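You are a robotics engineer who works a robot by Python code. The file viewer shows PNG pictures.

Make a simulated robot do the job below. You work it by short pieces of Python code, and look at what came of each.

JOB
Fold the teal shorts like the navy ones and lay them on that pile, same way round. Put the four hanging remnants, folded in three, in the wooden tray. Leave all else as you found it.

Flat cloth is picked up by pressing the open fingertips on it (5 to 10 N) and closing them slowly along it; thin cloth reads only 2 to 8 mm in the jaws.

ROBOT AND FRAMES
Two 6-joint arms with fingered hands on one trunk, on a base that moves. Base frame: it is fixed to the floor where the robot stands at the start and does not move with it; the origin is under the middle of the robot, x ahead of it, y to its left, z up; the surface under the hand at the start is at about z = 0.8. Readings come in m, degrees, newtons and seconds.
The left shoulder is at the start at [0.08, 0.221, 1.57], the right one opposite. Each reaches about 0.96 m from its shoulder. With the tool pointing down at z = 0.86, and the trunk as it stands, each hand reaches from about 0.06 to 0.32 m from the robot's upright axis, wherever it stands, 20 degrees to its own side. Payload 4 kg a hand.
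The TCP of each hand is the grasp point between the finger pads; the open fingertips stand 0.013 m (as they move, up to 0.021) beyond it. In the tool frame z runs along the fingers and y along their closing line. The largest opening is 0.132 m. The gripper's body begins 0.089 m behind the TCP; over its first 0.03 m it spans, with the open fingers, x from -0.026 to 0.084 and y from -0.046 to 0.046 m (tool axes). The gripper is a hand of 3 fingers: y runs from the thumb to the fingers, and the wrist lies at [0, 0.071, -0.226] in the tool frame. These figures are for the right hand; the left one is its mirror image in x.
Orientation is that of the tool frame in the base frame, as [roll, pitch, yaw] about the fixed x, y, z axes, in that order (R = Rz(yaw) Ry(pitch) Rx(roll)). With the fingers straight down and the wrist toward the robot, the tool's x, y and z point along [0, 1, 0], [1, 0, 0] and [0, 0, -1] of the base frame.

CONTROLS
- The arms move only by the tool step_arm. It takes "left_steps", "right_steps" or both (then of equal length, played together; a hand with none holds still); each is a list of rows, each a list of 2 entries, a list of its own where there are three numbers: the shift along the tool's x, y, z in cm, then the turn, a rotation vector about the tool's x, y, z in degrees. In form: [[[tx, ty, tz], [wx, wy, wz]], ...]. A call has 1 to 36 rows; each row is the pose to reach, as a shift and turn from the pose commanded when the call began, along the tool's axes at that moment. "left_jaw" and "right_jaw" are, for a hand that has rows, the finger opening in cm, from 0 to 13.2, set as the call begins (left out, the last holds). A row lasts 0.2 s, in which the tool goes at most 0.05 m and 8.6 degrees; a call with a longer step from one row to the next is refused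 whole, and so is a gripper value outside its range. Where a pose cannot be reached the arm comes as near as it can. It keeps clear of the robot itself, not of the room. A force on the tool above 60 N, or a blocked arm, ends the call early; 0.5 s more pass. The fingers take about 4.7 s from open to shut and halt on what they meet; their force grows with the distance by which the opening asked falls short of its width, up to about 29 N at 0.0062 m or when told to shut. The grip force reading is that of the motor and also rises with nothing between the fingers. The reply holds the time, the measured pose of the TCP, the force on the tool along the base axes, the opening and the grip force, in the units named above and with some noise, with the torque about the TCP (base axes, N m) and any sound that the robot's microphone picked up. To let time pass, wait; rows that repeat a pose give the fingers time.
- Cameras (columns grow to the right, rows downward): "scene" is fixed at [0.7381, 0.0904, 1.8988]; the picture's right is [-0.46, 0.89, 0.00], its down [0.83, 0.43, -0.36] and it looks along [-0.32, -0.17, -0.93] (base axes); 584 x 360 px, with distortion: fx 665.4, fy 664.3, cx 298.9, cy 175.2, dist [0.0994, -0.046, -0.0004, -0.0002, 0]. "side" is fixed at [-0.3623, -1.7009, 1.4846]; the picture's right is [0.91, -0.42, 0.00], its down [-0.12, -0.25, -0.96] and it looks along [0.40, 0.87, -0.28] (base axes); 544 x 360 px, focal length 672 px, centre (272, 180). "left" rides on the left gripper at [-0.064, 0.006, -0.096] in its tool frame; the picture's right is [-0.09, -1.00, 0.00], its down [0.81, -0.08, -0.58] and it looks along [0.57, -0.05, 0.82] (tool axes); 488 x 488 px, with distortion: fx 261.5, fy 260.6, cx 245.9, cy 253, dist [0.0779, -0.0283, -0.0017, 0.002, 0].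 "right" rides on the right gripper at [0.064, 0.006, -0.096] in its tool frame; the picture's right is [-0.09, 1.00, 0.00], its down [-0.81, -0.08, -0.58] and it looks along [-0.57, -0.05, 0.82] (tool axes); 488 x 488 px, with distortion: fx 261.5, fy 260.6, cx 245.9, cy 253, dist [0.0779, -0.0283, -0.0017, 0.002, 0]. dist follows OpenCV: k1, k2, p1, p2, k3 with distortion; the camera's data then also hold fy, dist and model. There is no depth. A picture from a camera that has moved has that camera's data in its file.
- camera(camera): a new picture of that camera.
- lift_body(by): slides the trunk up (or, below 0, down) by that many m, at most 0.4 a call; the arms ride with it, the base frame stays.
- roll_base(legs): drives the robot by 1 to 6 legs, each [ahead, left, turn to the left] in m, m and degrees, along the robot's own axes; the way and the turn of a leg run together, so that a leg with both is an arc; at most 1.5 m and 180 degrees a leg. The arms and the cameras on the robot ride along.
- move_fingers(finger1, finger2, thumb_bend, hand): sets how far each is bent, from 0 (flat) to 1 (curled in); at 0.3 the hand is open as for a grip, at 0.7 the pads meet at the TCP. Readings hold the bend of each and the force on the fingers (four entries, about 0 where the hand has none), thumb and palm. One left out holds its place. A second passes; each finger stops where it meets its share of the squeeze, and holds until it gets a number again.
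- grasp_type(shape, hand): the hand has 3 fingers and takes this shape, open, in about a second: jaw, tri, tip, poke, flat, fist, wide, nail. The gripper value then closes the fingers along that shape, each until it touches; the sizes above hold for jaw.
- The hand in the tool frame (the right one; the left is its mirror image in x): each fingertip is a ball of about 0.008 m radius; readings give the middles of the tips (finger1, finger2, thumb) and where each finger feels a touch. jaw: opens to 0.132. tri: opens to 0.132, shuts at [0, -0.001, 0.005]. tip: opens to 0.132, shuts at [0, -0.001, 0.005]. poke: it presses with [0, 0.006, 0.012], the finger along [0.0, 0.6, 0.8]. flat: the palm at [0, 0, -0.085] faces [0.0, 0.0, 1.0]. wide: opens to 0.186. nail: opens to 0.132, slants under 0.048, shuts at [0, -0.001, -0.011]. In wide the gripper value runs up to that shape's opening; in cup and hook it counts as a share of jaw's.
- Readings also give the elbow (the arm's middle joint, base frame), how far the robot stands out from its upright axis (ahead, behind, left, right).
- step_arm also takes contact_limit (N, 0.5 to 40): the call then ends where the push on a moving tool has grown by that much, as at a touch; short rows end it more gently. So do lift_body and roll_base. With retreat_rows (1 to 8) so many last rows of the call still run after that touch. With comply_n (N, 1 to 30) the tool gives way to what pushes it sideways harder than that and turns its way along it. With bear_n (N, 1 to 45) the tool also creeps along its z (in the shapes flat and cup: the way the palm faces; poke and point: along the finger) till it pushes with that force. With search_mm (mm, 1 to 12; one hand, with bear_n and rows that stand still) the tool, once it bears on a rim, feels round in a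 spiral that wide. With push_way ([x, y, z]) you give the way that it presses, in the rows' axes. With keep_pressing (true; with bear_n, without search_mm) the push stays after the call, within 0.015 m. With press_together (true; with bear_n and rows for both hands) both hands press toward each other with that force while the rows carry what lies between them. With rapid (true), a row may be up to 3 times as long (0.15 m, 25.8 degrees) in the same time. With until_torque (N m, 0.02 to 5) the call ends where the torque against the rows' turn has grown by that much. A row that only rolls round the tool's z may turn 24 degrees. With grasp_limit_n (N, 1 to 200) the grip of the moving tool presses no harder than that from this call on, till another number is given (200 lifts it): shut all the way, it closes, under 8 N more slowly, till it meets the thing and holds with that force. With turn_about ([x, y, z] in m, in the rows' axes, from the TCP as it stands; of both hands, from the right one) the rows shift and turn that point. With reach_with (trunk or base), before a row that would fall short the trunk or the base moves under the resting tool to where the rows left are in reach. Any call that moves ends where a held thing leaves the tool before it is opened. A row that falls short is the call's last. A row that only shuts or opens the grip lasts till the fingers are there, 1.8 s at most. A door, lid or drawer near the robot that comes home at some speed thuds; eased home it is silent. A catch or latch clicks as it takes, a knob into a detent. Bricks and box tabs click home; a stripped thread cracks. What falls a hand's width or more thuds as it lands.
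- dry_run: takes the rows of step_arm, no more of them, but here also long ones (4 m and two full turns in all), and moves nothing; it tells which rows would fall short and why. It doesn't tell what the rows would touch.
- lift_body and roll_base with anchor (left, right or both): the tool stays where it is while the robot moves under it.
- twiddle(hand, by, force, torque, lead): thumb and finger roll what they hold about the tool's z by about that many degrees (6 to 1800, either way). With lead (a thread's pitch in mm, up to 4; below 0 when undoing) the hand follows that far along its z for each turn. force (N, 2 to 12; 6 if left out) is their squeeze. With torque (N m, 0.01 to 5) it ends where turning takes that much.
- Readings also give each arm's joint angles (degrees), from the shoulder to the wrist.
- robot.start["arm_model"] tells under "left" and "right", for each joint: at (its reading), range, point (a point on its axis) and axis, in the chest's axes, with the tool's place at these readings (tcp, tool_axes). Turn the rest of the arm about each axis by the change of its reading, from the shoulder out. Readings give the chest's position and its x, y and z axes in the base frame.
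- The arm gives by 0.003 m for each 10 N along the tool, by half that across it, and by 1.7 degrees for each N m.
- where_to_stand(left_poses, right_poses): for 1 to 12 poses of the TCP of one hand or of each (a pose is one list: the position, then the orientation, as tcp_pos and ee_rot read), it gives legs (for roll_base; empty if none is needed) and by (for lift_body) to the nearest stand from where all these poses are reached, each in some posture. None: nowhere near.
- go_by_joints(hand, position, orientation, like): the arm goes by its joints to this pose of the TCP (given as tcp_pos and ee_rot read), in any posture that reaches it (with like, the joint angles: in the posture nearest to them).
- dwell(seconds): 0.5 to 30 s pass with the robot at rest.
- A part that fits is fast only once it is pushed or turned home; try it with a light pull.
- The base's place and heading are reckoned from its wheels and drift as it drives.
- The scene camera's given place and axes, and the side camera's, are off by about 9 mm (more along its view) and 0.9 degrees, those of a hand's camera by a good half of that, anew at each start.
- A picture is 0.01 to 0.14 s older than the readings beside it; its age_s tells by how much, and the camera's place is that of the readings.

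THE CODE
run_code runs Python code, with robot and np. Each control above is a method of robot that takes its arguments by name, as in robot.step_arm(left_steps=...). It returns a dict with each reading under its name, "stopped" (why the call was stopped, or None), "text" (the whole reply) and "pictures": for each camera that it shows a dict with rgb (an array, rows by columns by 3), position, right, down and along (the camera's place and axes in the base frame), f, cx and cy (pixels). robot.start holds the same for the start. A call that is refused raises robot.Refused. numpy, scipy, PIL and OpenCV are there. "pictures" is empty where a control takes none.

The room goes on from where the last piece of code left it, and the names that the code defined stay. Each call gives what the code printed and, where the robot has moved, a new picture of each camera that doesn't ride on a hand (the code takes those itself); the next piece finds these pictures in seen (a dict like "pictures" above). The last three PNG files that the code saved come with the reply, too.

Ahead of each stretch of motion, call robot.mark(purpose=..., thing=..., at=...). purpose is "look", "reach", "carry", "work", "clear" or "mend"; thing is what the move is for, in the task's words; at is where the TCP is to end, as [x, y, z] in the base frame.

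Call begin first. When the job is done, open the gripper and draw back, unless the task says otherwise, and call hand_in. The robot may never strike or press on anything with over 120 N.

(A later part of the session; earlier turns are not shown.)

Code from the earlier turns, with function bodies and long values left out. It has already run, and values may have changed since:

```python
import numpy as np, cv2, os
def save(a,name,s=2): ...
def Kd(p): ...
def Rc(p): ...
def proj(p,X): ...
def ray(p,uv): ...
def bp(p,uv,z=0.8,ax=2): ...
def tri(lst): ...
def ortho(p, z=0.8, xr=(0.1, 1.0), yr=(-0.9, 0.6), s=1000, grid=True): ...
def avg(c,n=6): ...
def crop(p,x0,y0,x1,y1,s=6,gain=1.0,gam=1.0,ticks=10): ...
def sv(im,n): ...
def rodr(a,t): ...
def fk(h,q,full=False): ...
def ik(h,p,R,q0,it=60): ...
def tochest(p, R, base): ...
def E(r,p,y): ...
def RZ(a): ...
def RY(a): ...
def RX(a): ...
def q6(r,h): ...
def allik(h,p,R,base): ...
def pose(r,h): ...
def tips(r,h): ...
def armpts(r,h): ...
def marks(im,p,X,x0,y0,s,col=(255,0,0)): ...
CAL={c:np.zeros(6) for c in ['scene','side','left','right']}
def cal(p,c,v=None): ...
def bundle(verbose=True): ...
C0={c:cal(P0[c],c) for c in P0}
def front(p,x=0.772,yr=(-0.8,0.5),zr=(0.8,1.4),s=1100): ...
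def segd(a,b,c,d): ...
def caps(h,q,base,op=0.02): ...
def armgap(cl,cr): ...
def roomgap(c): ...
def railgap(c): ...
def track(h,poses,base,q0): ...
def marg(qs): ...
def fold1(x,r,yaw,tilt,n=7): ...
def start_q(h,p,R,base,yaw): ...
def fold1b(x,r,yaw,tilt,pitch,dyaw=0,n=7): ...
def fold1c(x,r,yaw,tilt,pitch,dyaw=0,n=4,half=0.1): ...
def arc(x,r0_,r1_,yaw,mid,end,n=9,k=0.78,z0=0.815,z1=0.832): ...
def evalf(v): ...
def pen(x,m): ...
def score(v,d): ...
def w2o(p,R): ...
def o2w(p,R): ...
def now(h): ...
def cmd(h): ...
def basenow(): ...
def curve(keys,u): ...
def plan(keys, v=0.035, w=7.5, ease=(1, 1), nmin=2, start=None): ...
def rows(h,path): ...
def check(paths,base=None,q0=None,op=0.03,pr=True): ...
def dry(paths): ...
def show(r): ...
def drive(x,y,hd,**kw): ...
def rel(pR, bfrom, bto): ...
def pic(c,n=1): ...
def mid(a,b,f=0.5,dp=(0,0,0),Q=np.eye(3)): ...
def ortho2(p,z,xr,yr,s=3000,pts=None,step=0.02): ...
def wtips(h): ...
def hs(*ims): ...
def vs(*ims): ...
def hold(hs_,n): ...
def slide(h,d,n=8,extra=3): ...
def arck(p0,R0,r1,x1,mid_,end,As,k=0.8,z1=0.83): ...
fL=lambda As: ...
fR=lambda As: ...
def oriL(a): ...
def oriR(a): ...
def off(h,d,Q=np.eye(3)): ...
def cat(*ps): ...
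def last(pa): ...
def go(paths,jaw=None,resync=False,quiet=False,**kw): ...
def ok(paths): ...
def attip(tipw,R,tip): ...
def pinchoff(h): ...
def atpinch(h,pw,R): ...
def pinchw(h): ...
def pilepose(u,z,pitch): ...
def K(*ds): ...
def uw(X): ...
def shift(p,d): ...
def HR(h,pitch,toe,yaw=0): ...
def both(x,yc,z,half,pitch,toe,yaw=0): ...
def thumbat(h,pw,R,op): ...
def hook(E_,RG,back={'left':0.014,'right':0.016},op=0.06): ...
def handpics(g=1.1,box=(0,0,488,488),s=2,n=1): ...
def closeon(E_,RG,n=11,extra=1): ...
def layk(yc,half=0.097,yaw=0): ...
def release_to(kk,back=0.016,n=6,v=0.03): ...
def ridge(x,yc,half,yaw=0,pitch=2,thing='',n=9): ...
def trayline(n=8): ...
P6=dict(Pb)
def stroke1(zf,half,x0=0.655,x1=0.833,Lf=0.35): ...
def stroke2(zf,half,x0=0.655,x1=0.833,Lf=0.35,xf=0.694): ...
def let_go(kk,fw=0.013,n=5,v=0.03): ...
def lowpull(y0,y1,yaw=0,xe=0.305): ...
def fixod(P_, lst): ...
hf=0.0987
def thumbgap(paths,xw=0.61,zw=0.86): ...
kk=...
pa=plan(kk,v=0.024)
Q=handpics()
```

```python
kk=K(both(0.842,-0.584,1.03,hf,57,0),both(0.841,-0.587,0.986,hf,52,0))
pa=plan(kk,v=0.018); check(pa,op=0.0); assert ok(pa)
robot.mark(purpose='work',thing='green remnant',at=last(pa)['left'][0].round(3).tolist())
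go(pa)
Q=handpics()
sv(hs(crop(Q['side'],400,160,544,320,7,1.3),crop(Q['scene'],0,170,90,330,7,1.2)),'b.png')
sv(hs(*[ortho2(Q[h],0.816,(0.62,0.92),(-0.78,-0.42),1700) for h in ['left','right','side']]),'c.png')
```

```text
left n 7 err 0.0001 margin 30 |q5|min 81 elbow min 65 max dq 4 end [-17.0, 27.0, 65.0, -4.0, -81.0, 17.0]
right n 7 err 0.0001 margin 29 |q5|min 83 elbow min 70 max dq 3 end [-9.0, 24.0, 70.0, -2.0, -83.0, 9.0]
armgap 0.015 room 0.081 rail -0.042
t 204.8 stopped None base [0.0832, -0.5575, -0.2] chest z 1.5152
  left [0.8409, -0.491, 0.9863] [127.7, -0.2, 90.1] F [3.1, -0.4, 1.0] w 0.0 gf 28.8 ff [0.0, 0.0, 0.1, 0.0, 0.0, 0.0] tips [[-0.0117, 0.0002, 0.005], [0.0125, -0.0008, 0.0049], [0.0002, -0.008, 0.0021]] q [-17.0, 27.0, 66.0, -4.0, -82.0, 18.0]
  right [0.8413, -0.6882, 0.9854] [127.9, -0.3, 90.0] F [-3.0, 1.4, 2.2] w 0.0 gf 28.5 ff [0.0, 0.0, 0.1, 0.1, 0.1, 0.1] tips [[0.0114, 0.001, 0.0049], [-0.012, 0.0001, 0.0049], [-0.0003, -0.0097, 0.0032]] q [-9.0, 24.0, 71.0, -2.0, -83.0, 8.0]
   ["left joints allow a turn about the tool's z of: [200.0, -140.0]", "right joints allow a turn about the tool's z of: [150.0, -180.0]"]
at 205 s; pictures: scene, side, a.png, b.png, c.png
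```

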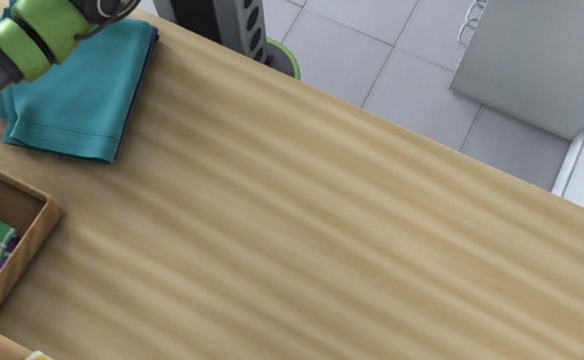

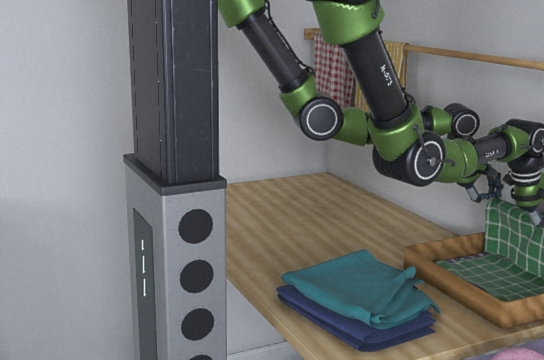

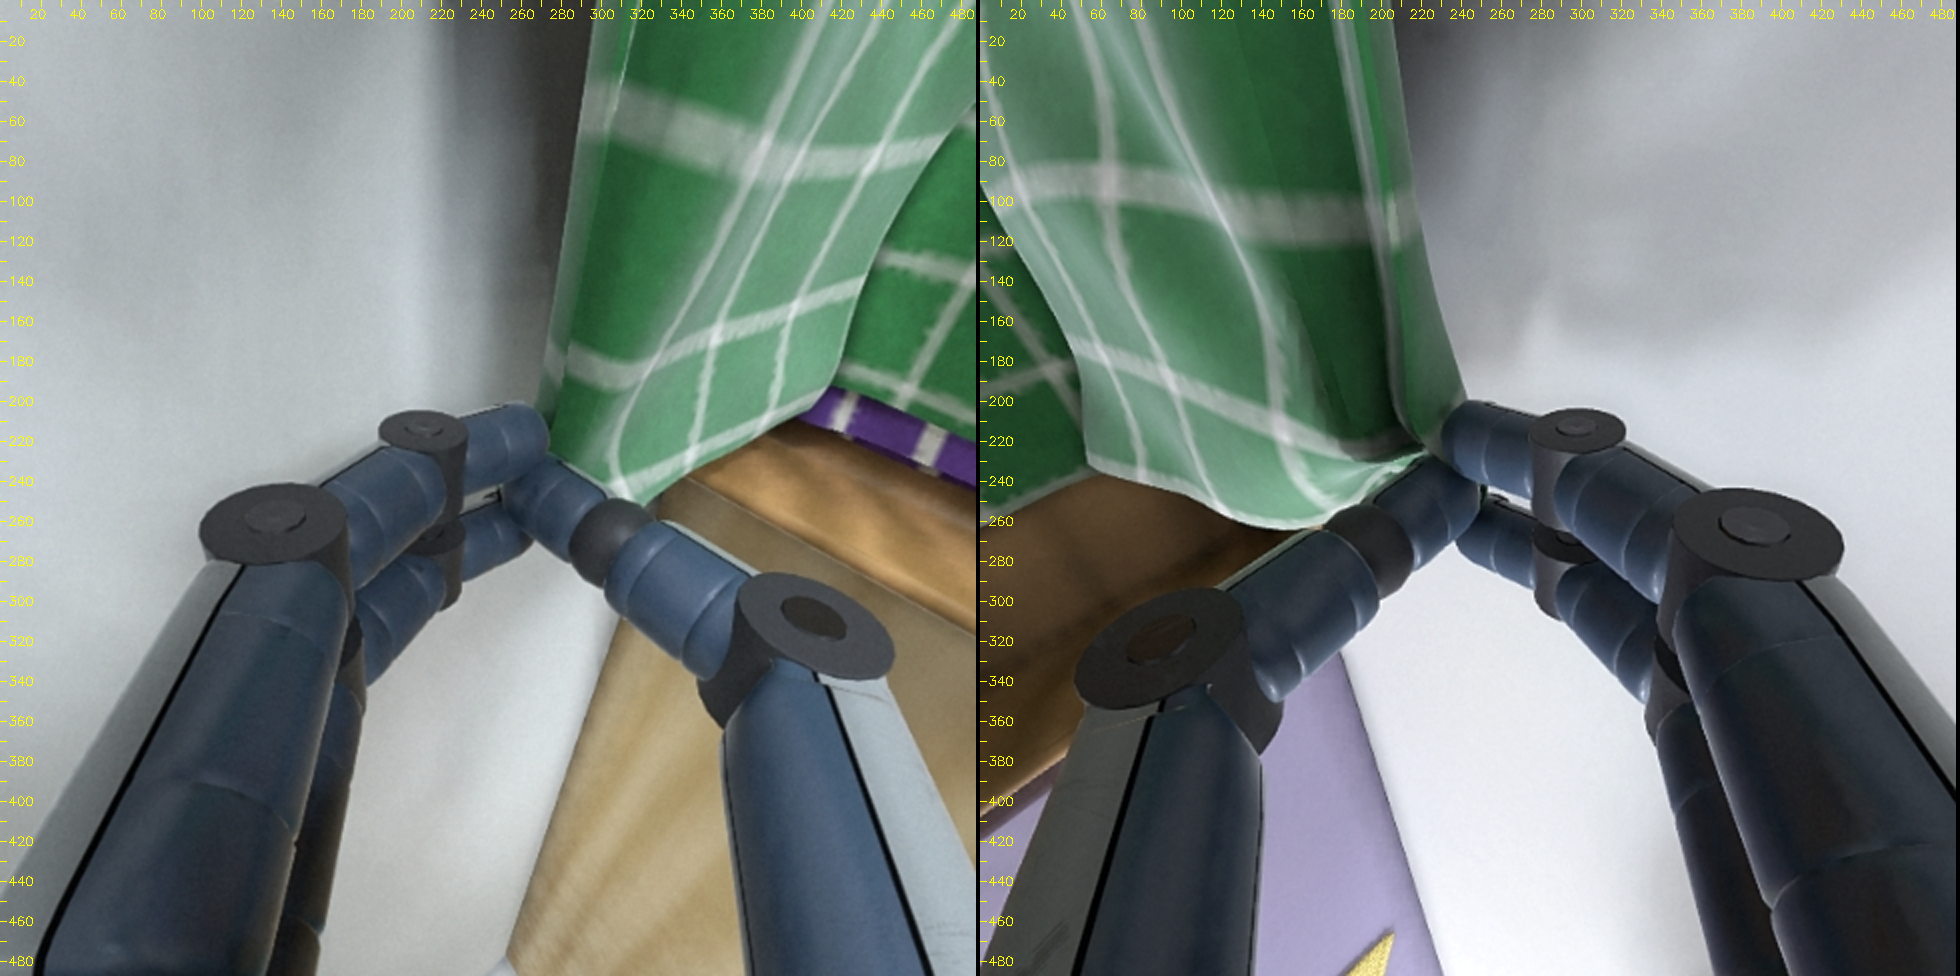

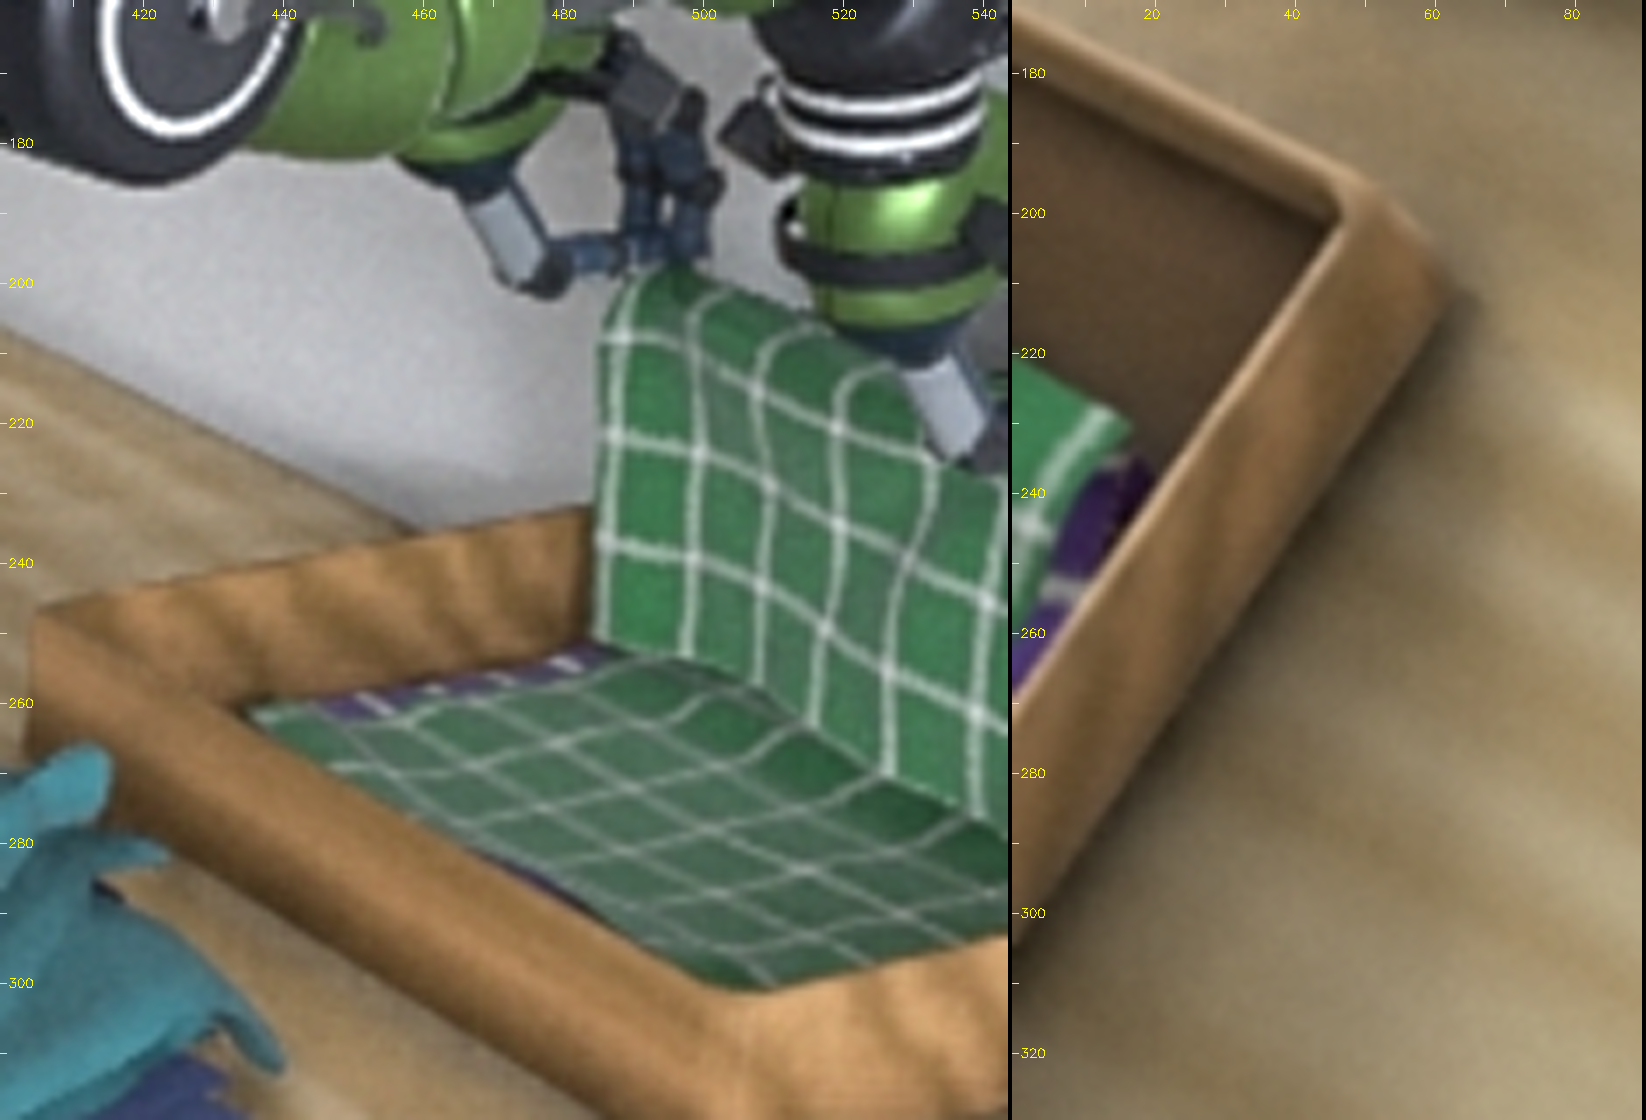

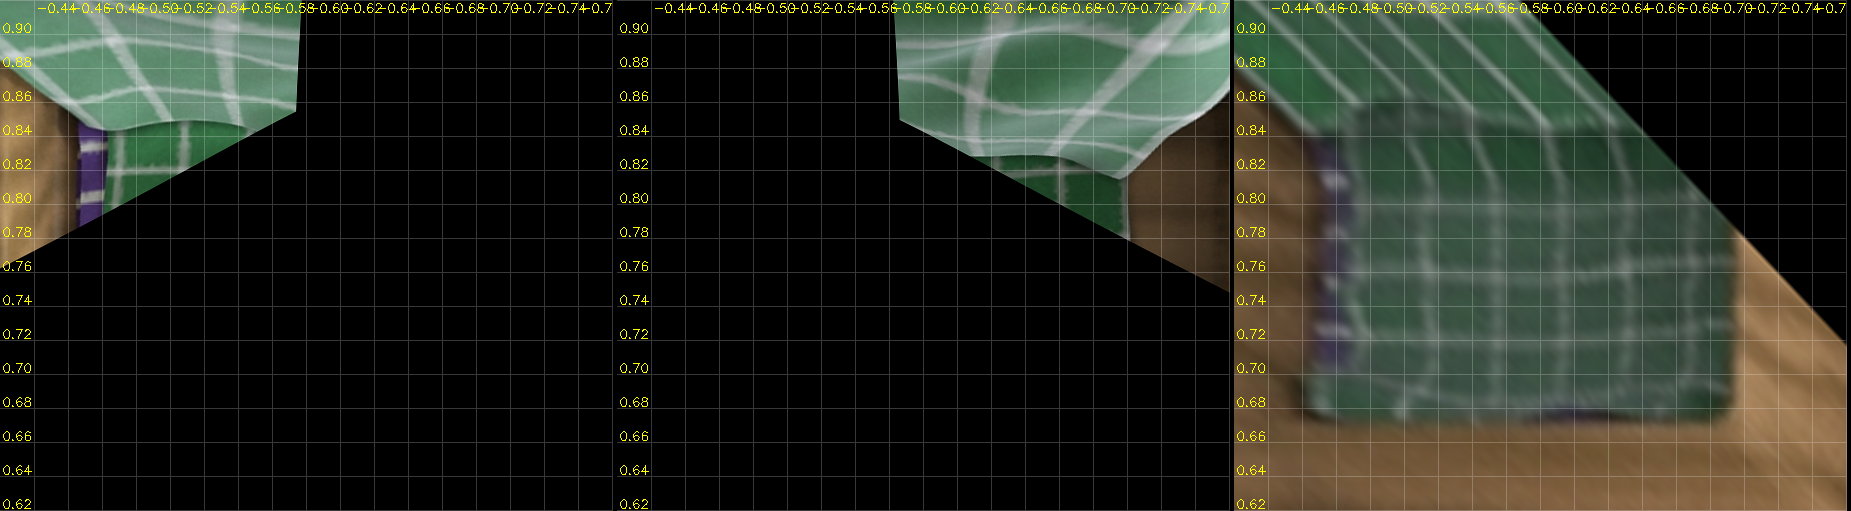

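```python
kk=K(both(0.822,-0.592,0.962,hf,49,0),both(0.768,-0.593,0.909,hf,43,0),both(0.715,-0.592,0.861,hf,34,0,1),both(0.683,-0.592,0.839,hf,24,0,1.5))
pa=plan(kk,v=0.018); check(pa,op=0.0); print(thumbgap(pa)); assert ok(pa)
robot.mark(purpose='work',thing='green remnant',at=last(pa)['left'][0].round(3).tolist())
go(pa)
Q=handpics()
sv(hs(crop(Q['side'],400,200,544,320,8,1.3),crop(Q['scene'],0,170,90,290,8,1.2)),'b.png')
sv(hs(*[ortho2(Q[h],0.82,(0.58,0.90),(-0.78,-0.42),2500) for h in ['left','right']]),'c.png')
```

```text
left n 15 err 0.0002 margin 22 |q5|min 82 elbow min 56 max dq 2 end [-19.0, 22.0, 56.0, 6.0, -93.0, 21.0]
right n 15 err 0.0002 margin 19 |q5|min 83 elbow min 61 max dq 2 end [-9.0, 18.0, 61.0, 2.0, -96.0, 7.0]
armgap 0.015 room 0.083 rail -0.040
0.01214065379501283
t 208.4 stopped None base [0.0832, -0.5575, -0.2] chest z 1.5152
  left [0.681, -0.4956, 0.8397] [155.8, -0.1, 91.7] F [2.2, -1.2, 0.7] w 0.0 gf 29.0 ff [0.0, 0.0, 0.1, 0.0, 0.1, 0.0] tips [[-0.0117, 0.0002, 0.005], [0.0125, -0.0008, 0.0049], [0.0002, -0.008, 0.0021]] q [-20.0, 22.0, 57.0, 6.0, -93.0, 21.0]
  right [0.6851, -0.6929, 0.839] [155.9, 0.0, 91.4] F [-0.8, 1.7, 0.8] w 0.0 gf 28.4 ff [0.0, 0.0, 0.0, 0.0, 0.0, 0.0] tips [[0.0114, 0.001, 0.0049], [-0.012, 0.0001, 0.0049], [-0.0003, -0.0097, 0.0032]] q [-9.0, 18.0, 62.0, 2.0, -96.0, 7.0]
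   ["left joints allow a turn about the tool's z of: [190.0, -140.0]", "right joints allow a turn about the tool's z of: [150.0, -170.0]"]
at 209 s; pictures: scene, side, a.png, b.png, c.png
```

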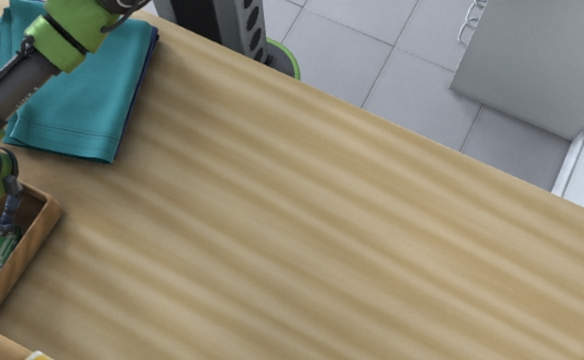

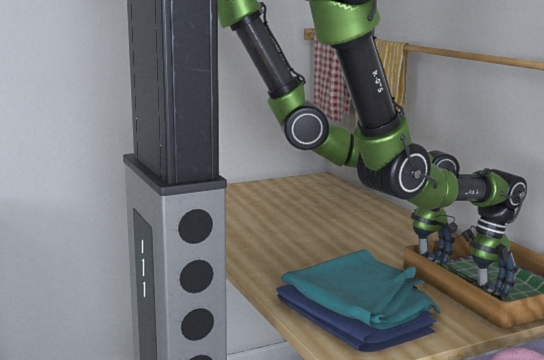

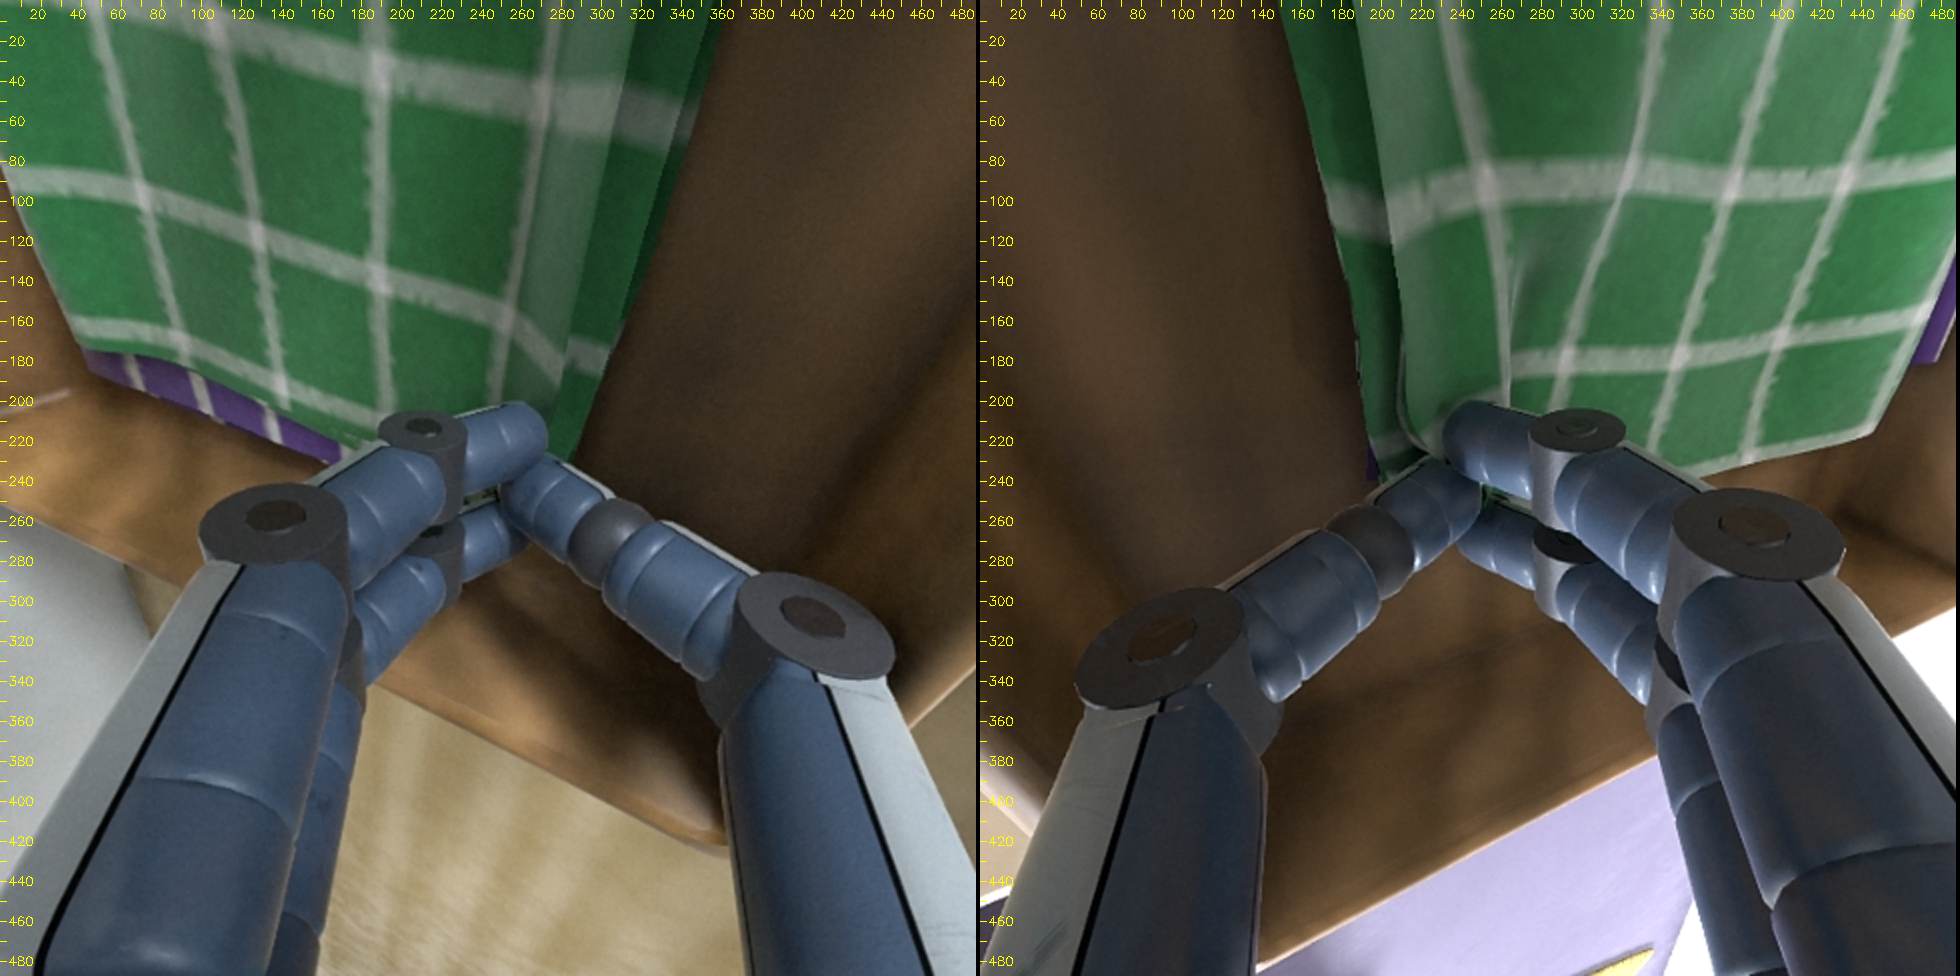

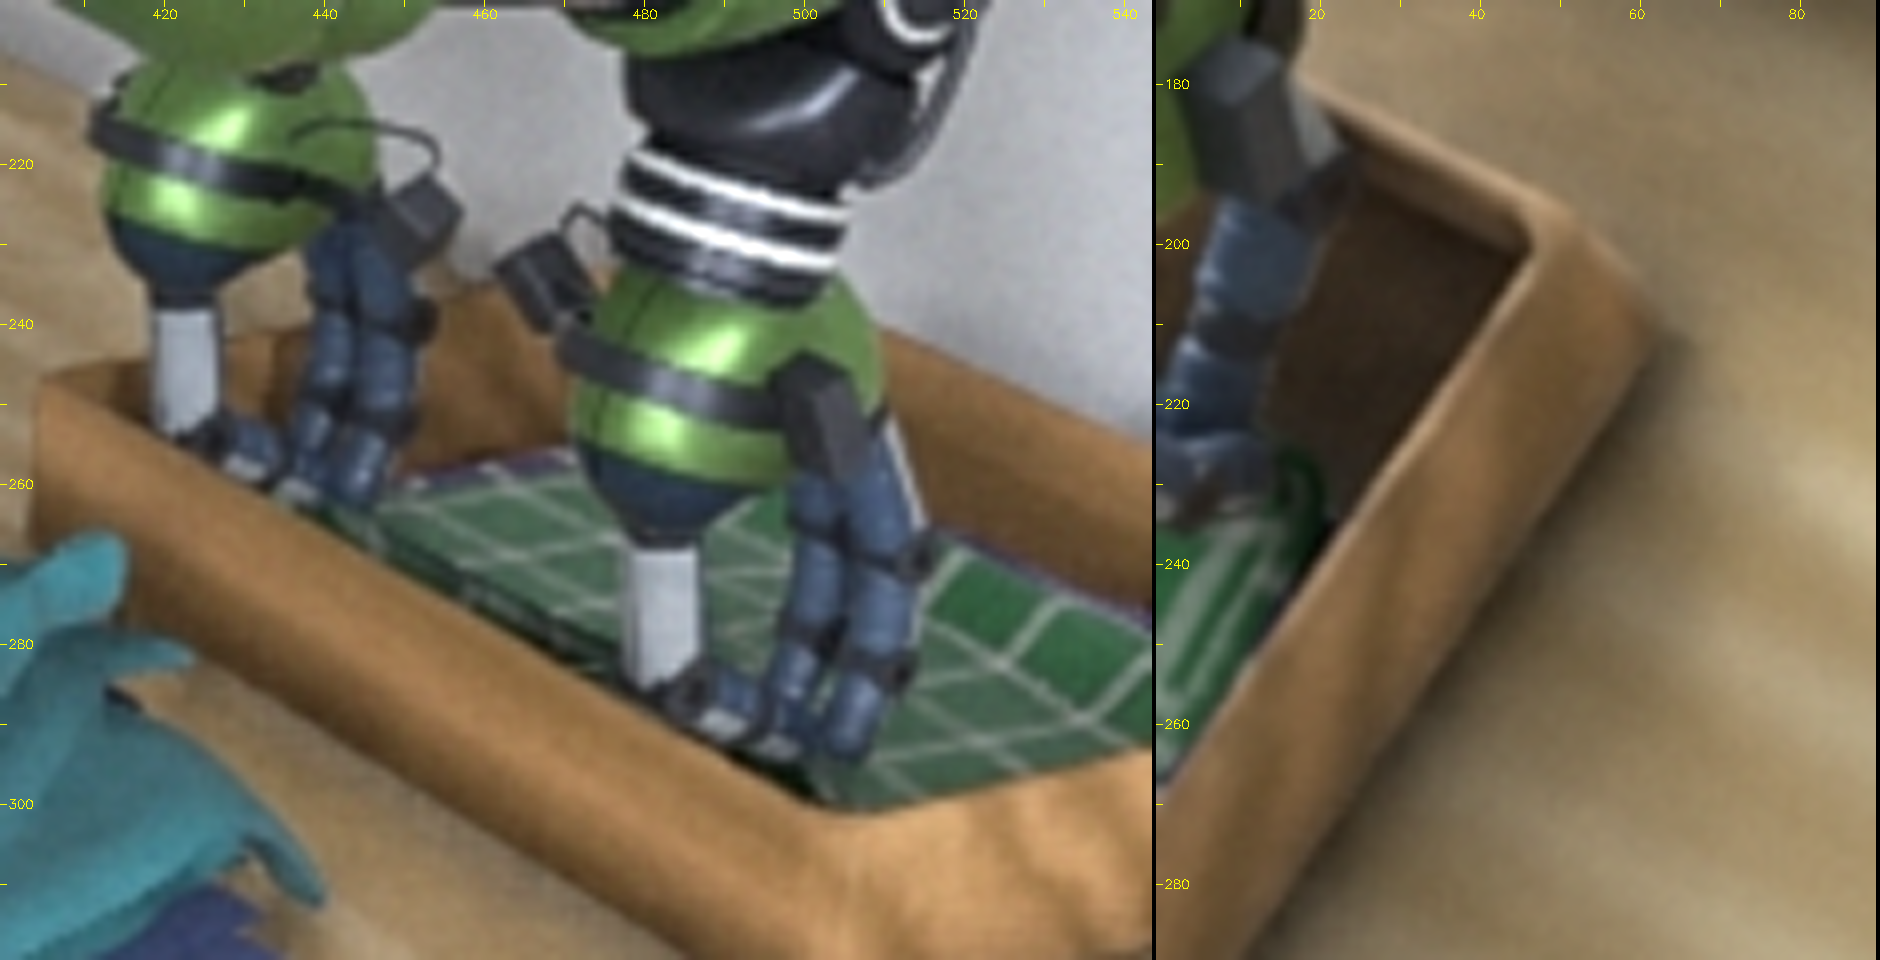

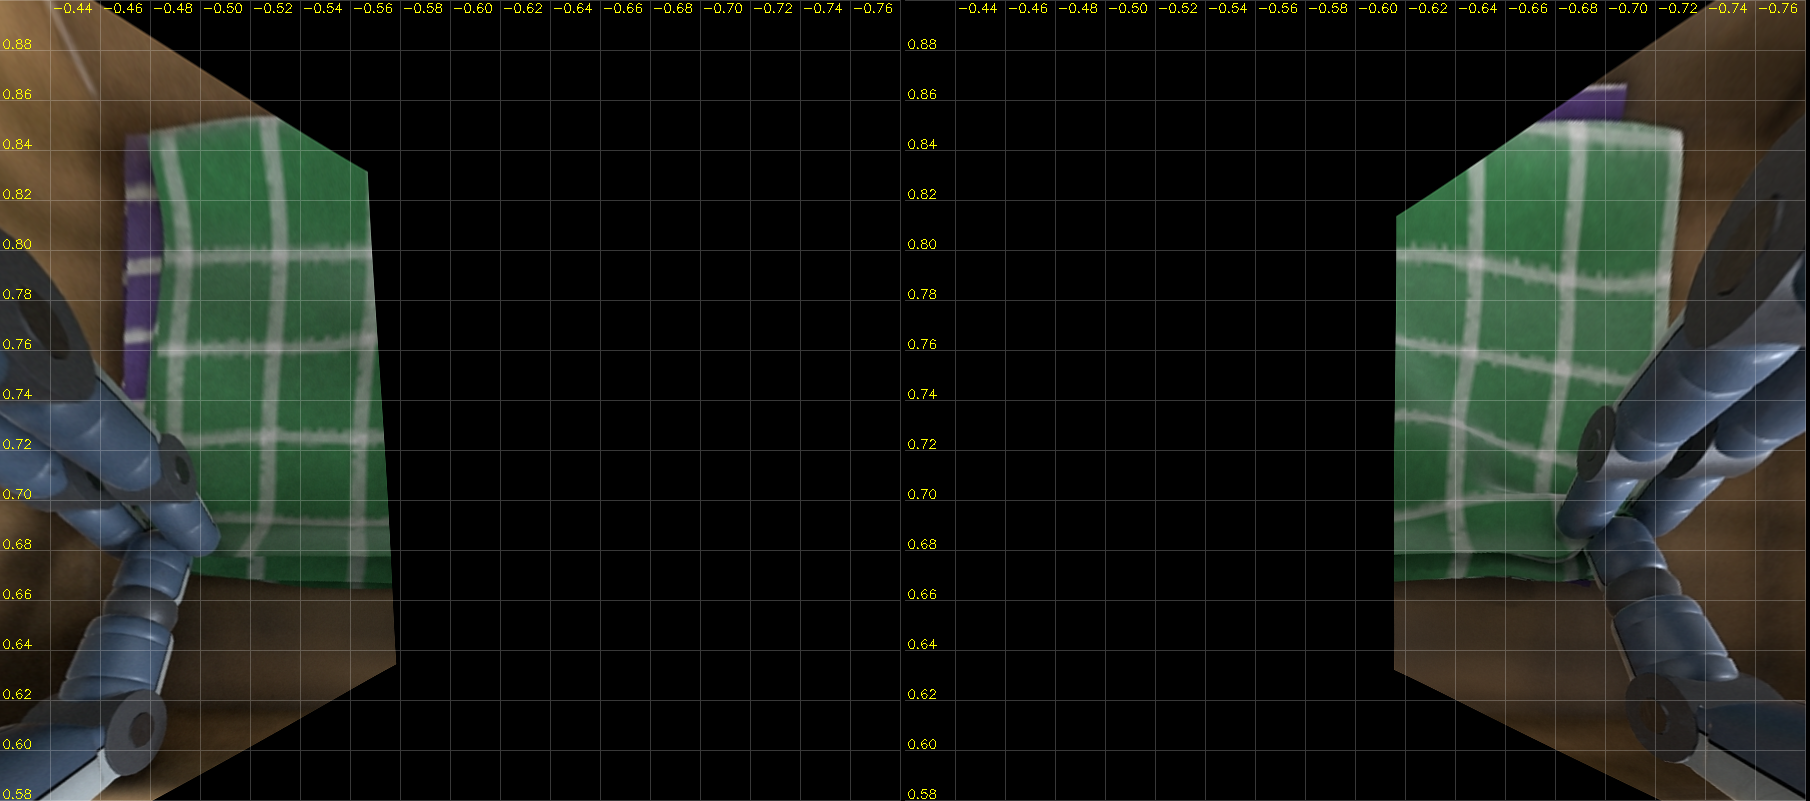

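```python
pa=let_go([both(0.685,-0.585,0.95,0.104,42,3),both(0.672,-0.572,1.0,0.108,62,8)])
check(pa,op=0.035); assert ok(pa)
robot.mark(purpose='clear',thing='green remnant',at=last(pa)['left'][0].round(3).tolist())
go(pa,jaw=3.5)
Q=handpics()
sv(hs(ortho2(Q['left'],0.82,(0.60,0.90),(-0.78,-0.42),2600),ortho2(Q['right'],0.82,(0.60,0.90),(-0.78,-0.42),2600)),'c.png')
sv(crop(Q['side'],400,225,544,320,10,1.3),'b.png')
```

```text
left n 14 err 0.0001 margin 12 |q5|min 80 elbow min 55 max dq 10 end [-19.0, -5.0, 106.0, -4.0, -80.0, 11.0]
right n 14 err 0.0002 margin 10 |q5|min 79 elbow min 60 max dq 9 end [-11.0, -7.0, 108.0, -1.0, -79.0, 3.0]
armgap 0.015 room 0.099 rail 0.035
t 211.8 stopped None base [0.0832, -0.5575, -0.2] chest z 1.5152
  left [0.6724, -0.4658, 1.0005] [118.2, 0.0, 82.2] F [3.5, 1.4, -0.2] w 0.0356 gf 0.1 ff [0.0, 0.1, 0.0, 0.0, 0.0, 0.0] tips [[-0.0124, 0.0259, 0.0039], [0.012, 0.0259, 0.0054], [-0.0001, -0.0276, 0.0041]] q [-19.0, -5.0, 106.0, -4.0, -80.0, 12.0]
  right [0.6717, -0.6831, 1.0] [118.1, 0.0, 98.1] F [-3.6, -0.2, 1.7] w 0.0365 gf 0.1 ff [0.0, 0.0, 0.0, 0.0, 0.0, 0.0] tips [[0.0118, 0.0258, 0.0047], [-0.0124, 0.0255, 0.0053], [-0.0003, -0.0274, 0.0036]] q [-11.0, -7.0, 108.0, -1.0, -80.0, 2.0]
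   ["left joints allow a turn about the tool's z of: [190.0, -140.0]", "right joints allow a turn about the tool's z of: [170.0, -170.0]"]
at 212 s; pictures: scene, side, a.png, c.png, b.png
```

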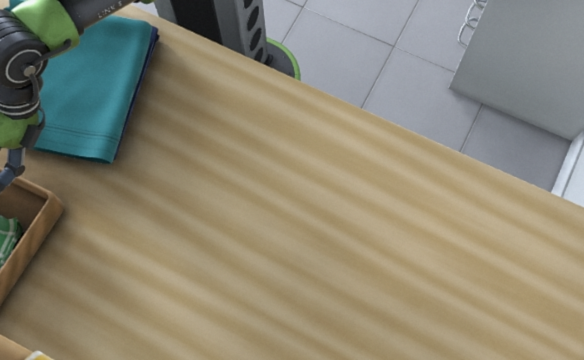

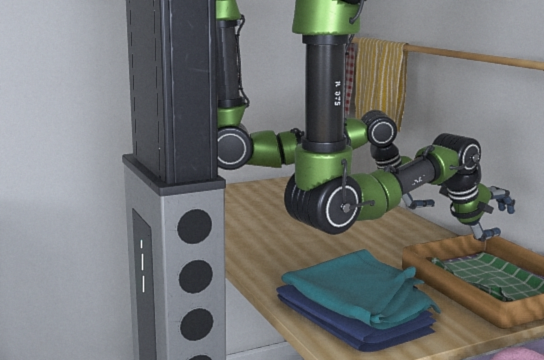

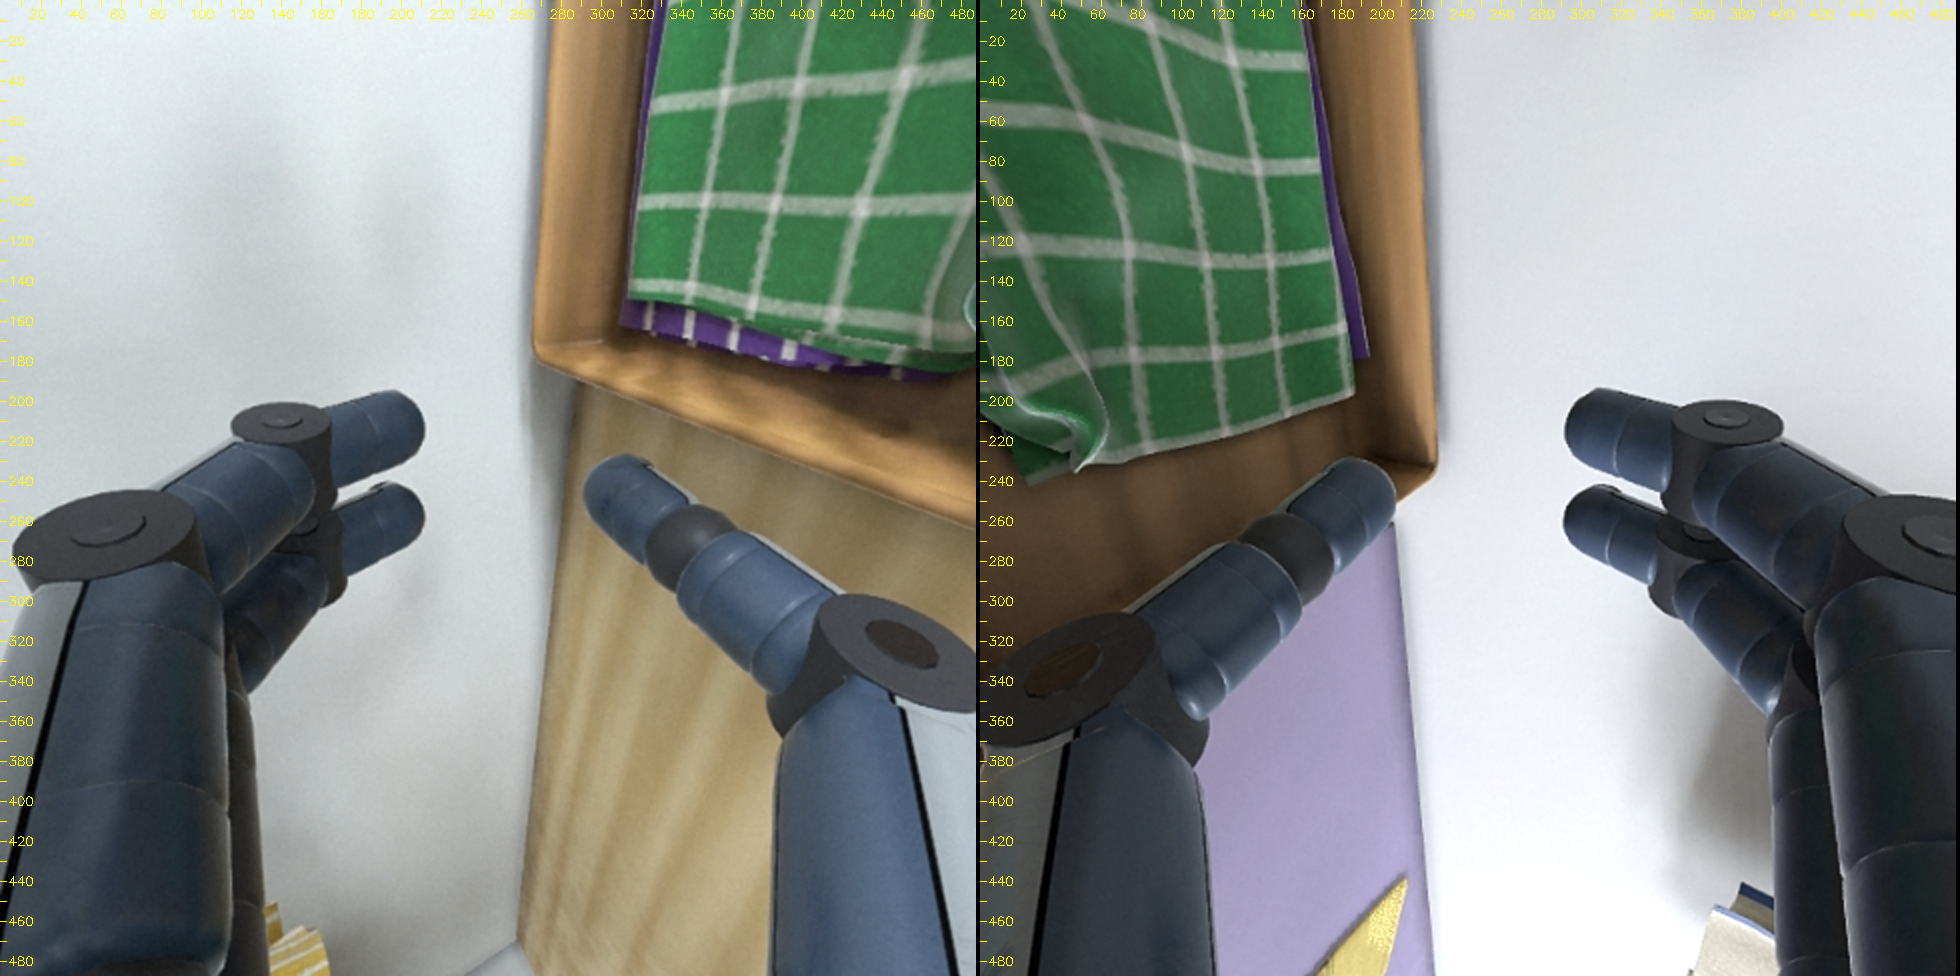

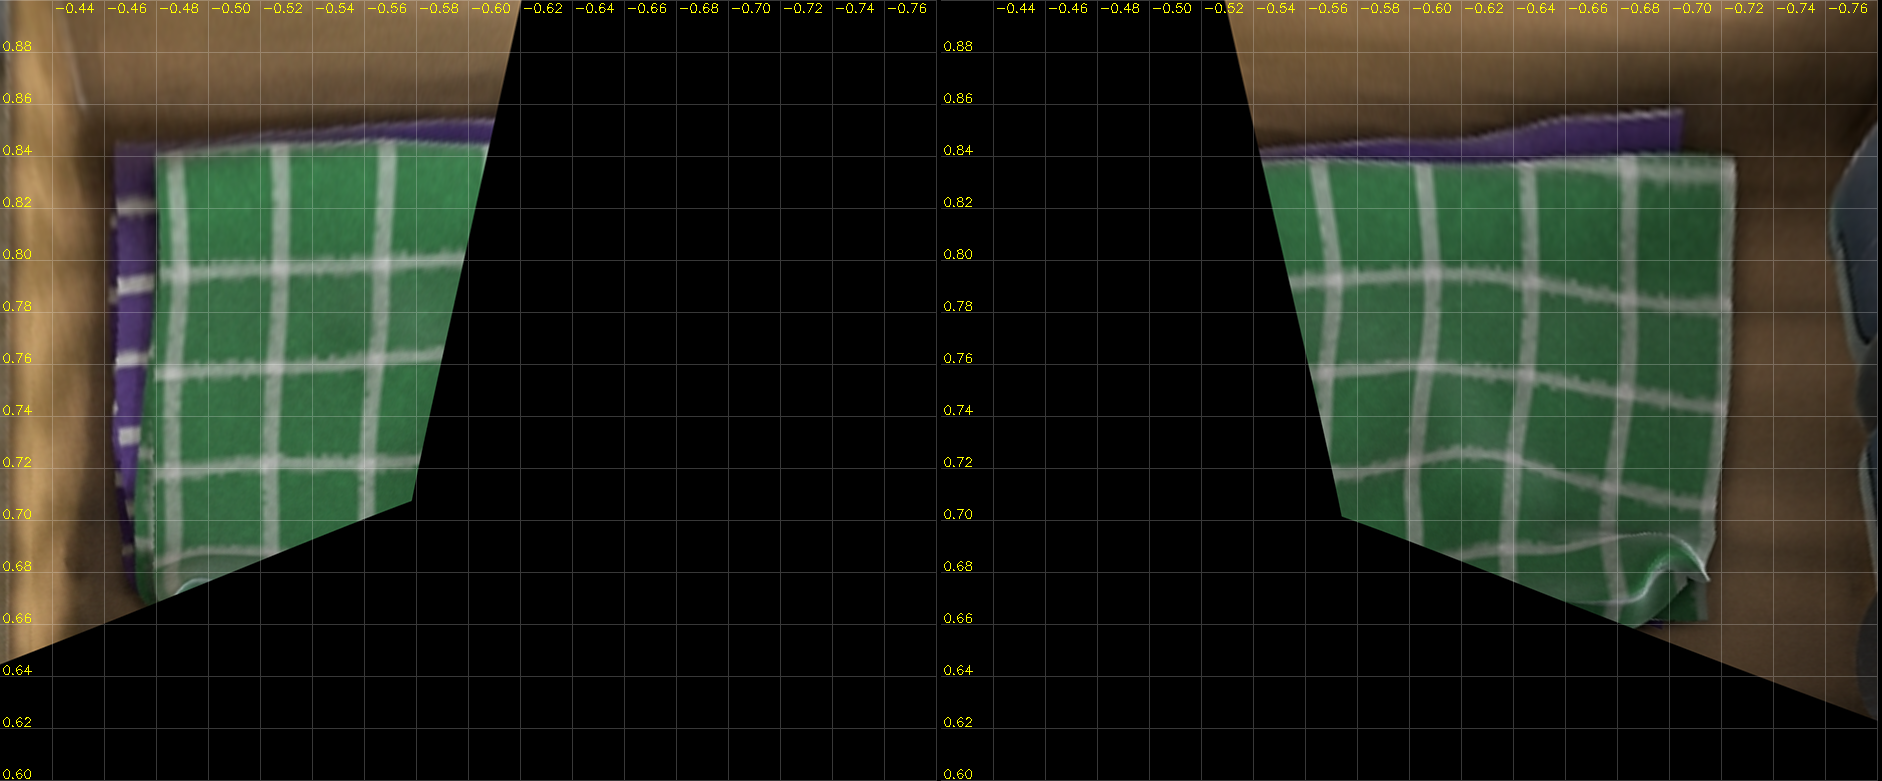

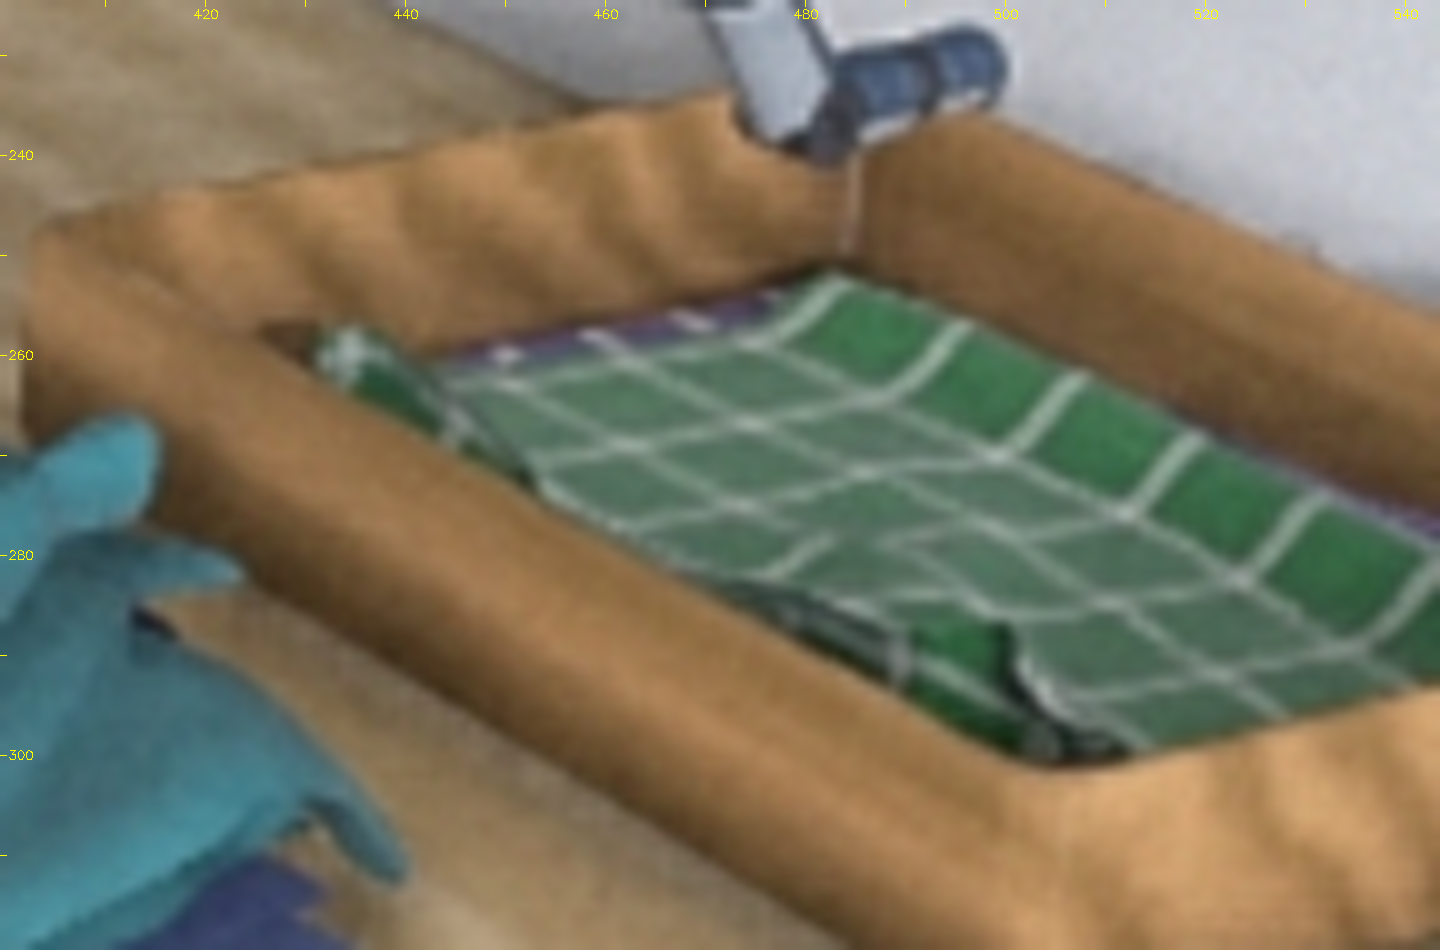

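```python
Qs=pic('scene',4); Qd=pic('side',4)
sv(vs(hs(crop(C0['scene'],0,160,80,310,5,1.2),crop(P6['scene'],0,160,80,310,5,1.2),crop(Qs,0,160,80,310,5,1.2))),'a.png')
def shift(a,b,box):
    x0,y0,x1,y1=box; A=a['rgb'][y0:y1,x0:x1].astype(np.float32).mean(2); B=b['rgb'][y0:y1,x0:x1].astype(np.float32).mean(2)
    M=np.eye(2,3,dtype=np.float32); cc,M=cv2.findTransformECC(A,B,M,cv2.MOTION_TRANSLATION); return M[:,2].round(2),round(cc,3)
print(shift(P6['scene'],Qs,(30,185,75,235)),shift(C0['scene'],Qs,(30,185,75,235)),shift(P6['side'],Qd,(490,305,535,335)))
```

```text
(array([ 1.13, -2.72], dtype=float32), 0.875) (array([ 1.24, -2.24], dtype=float32), 0.835) (array([-0.29,  0.24], dtype=float32), 0.943)
at 212 s; pictures: a.png
```

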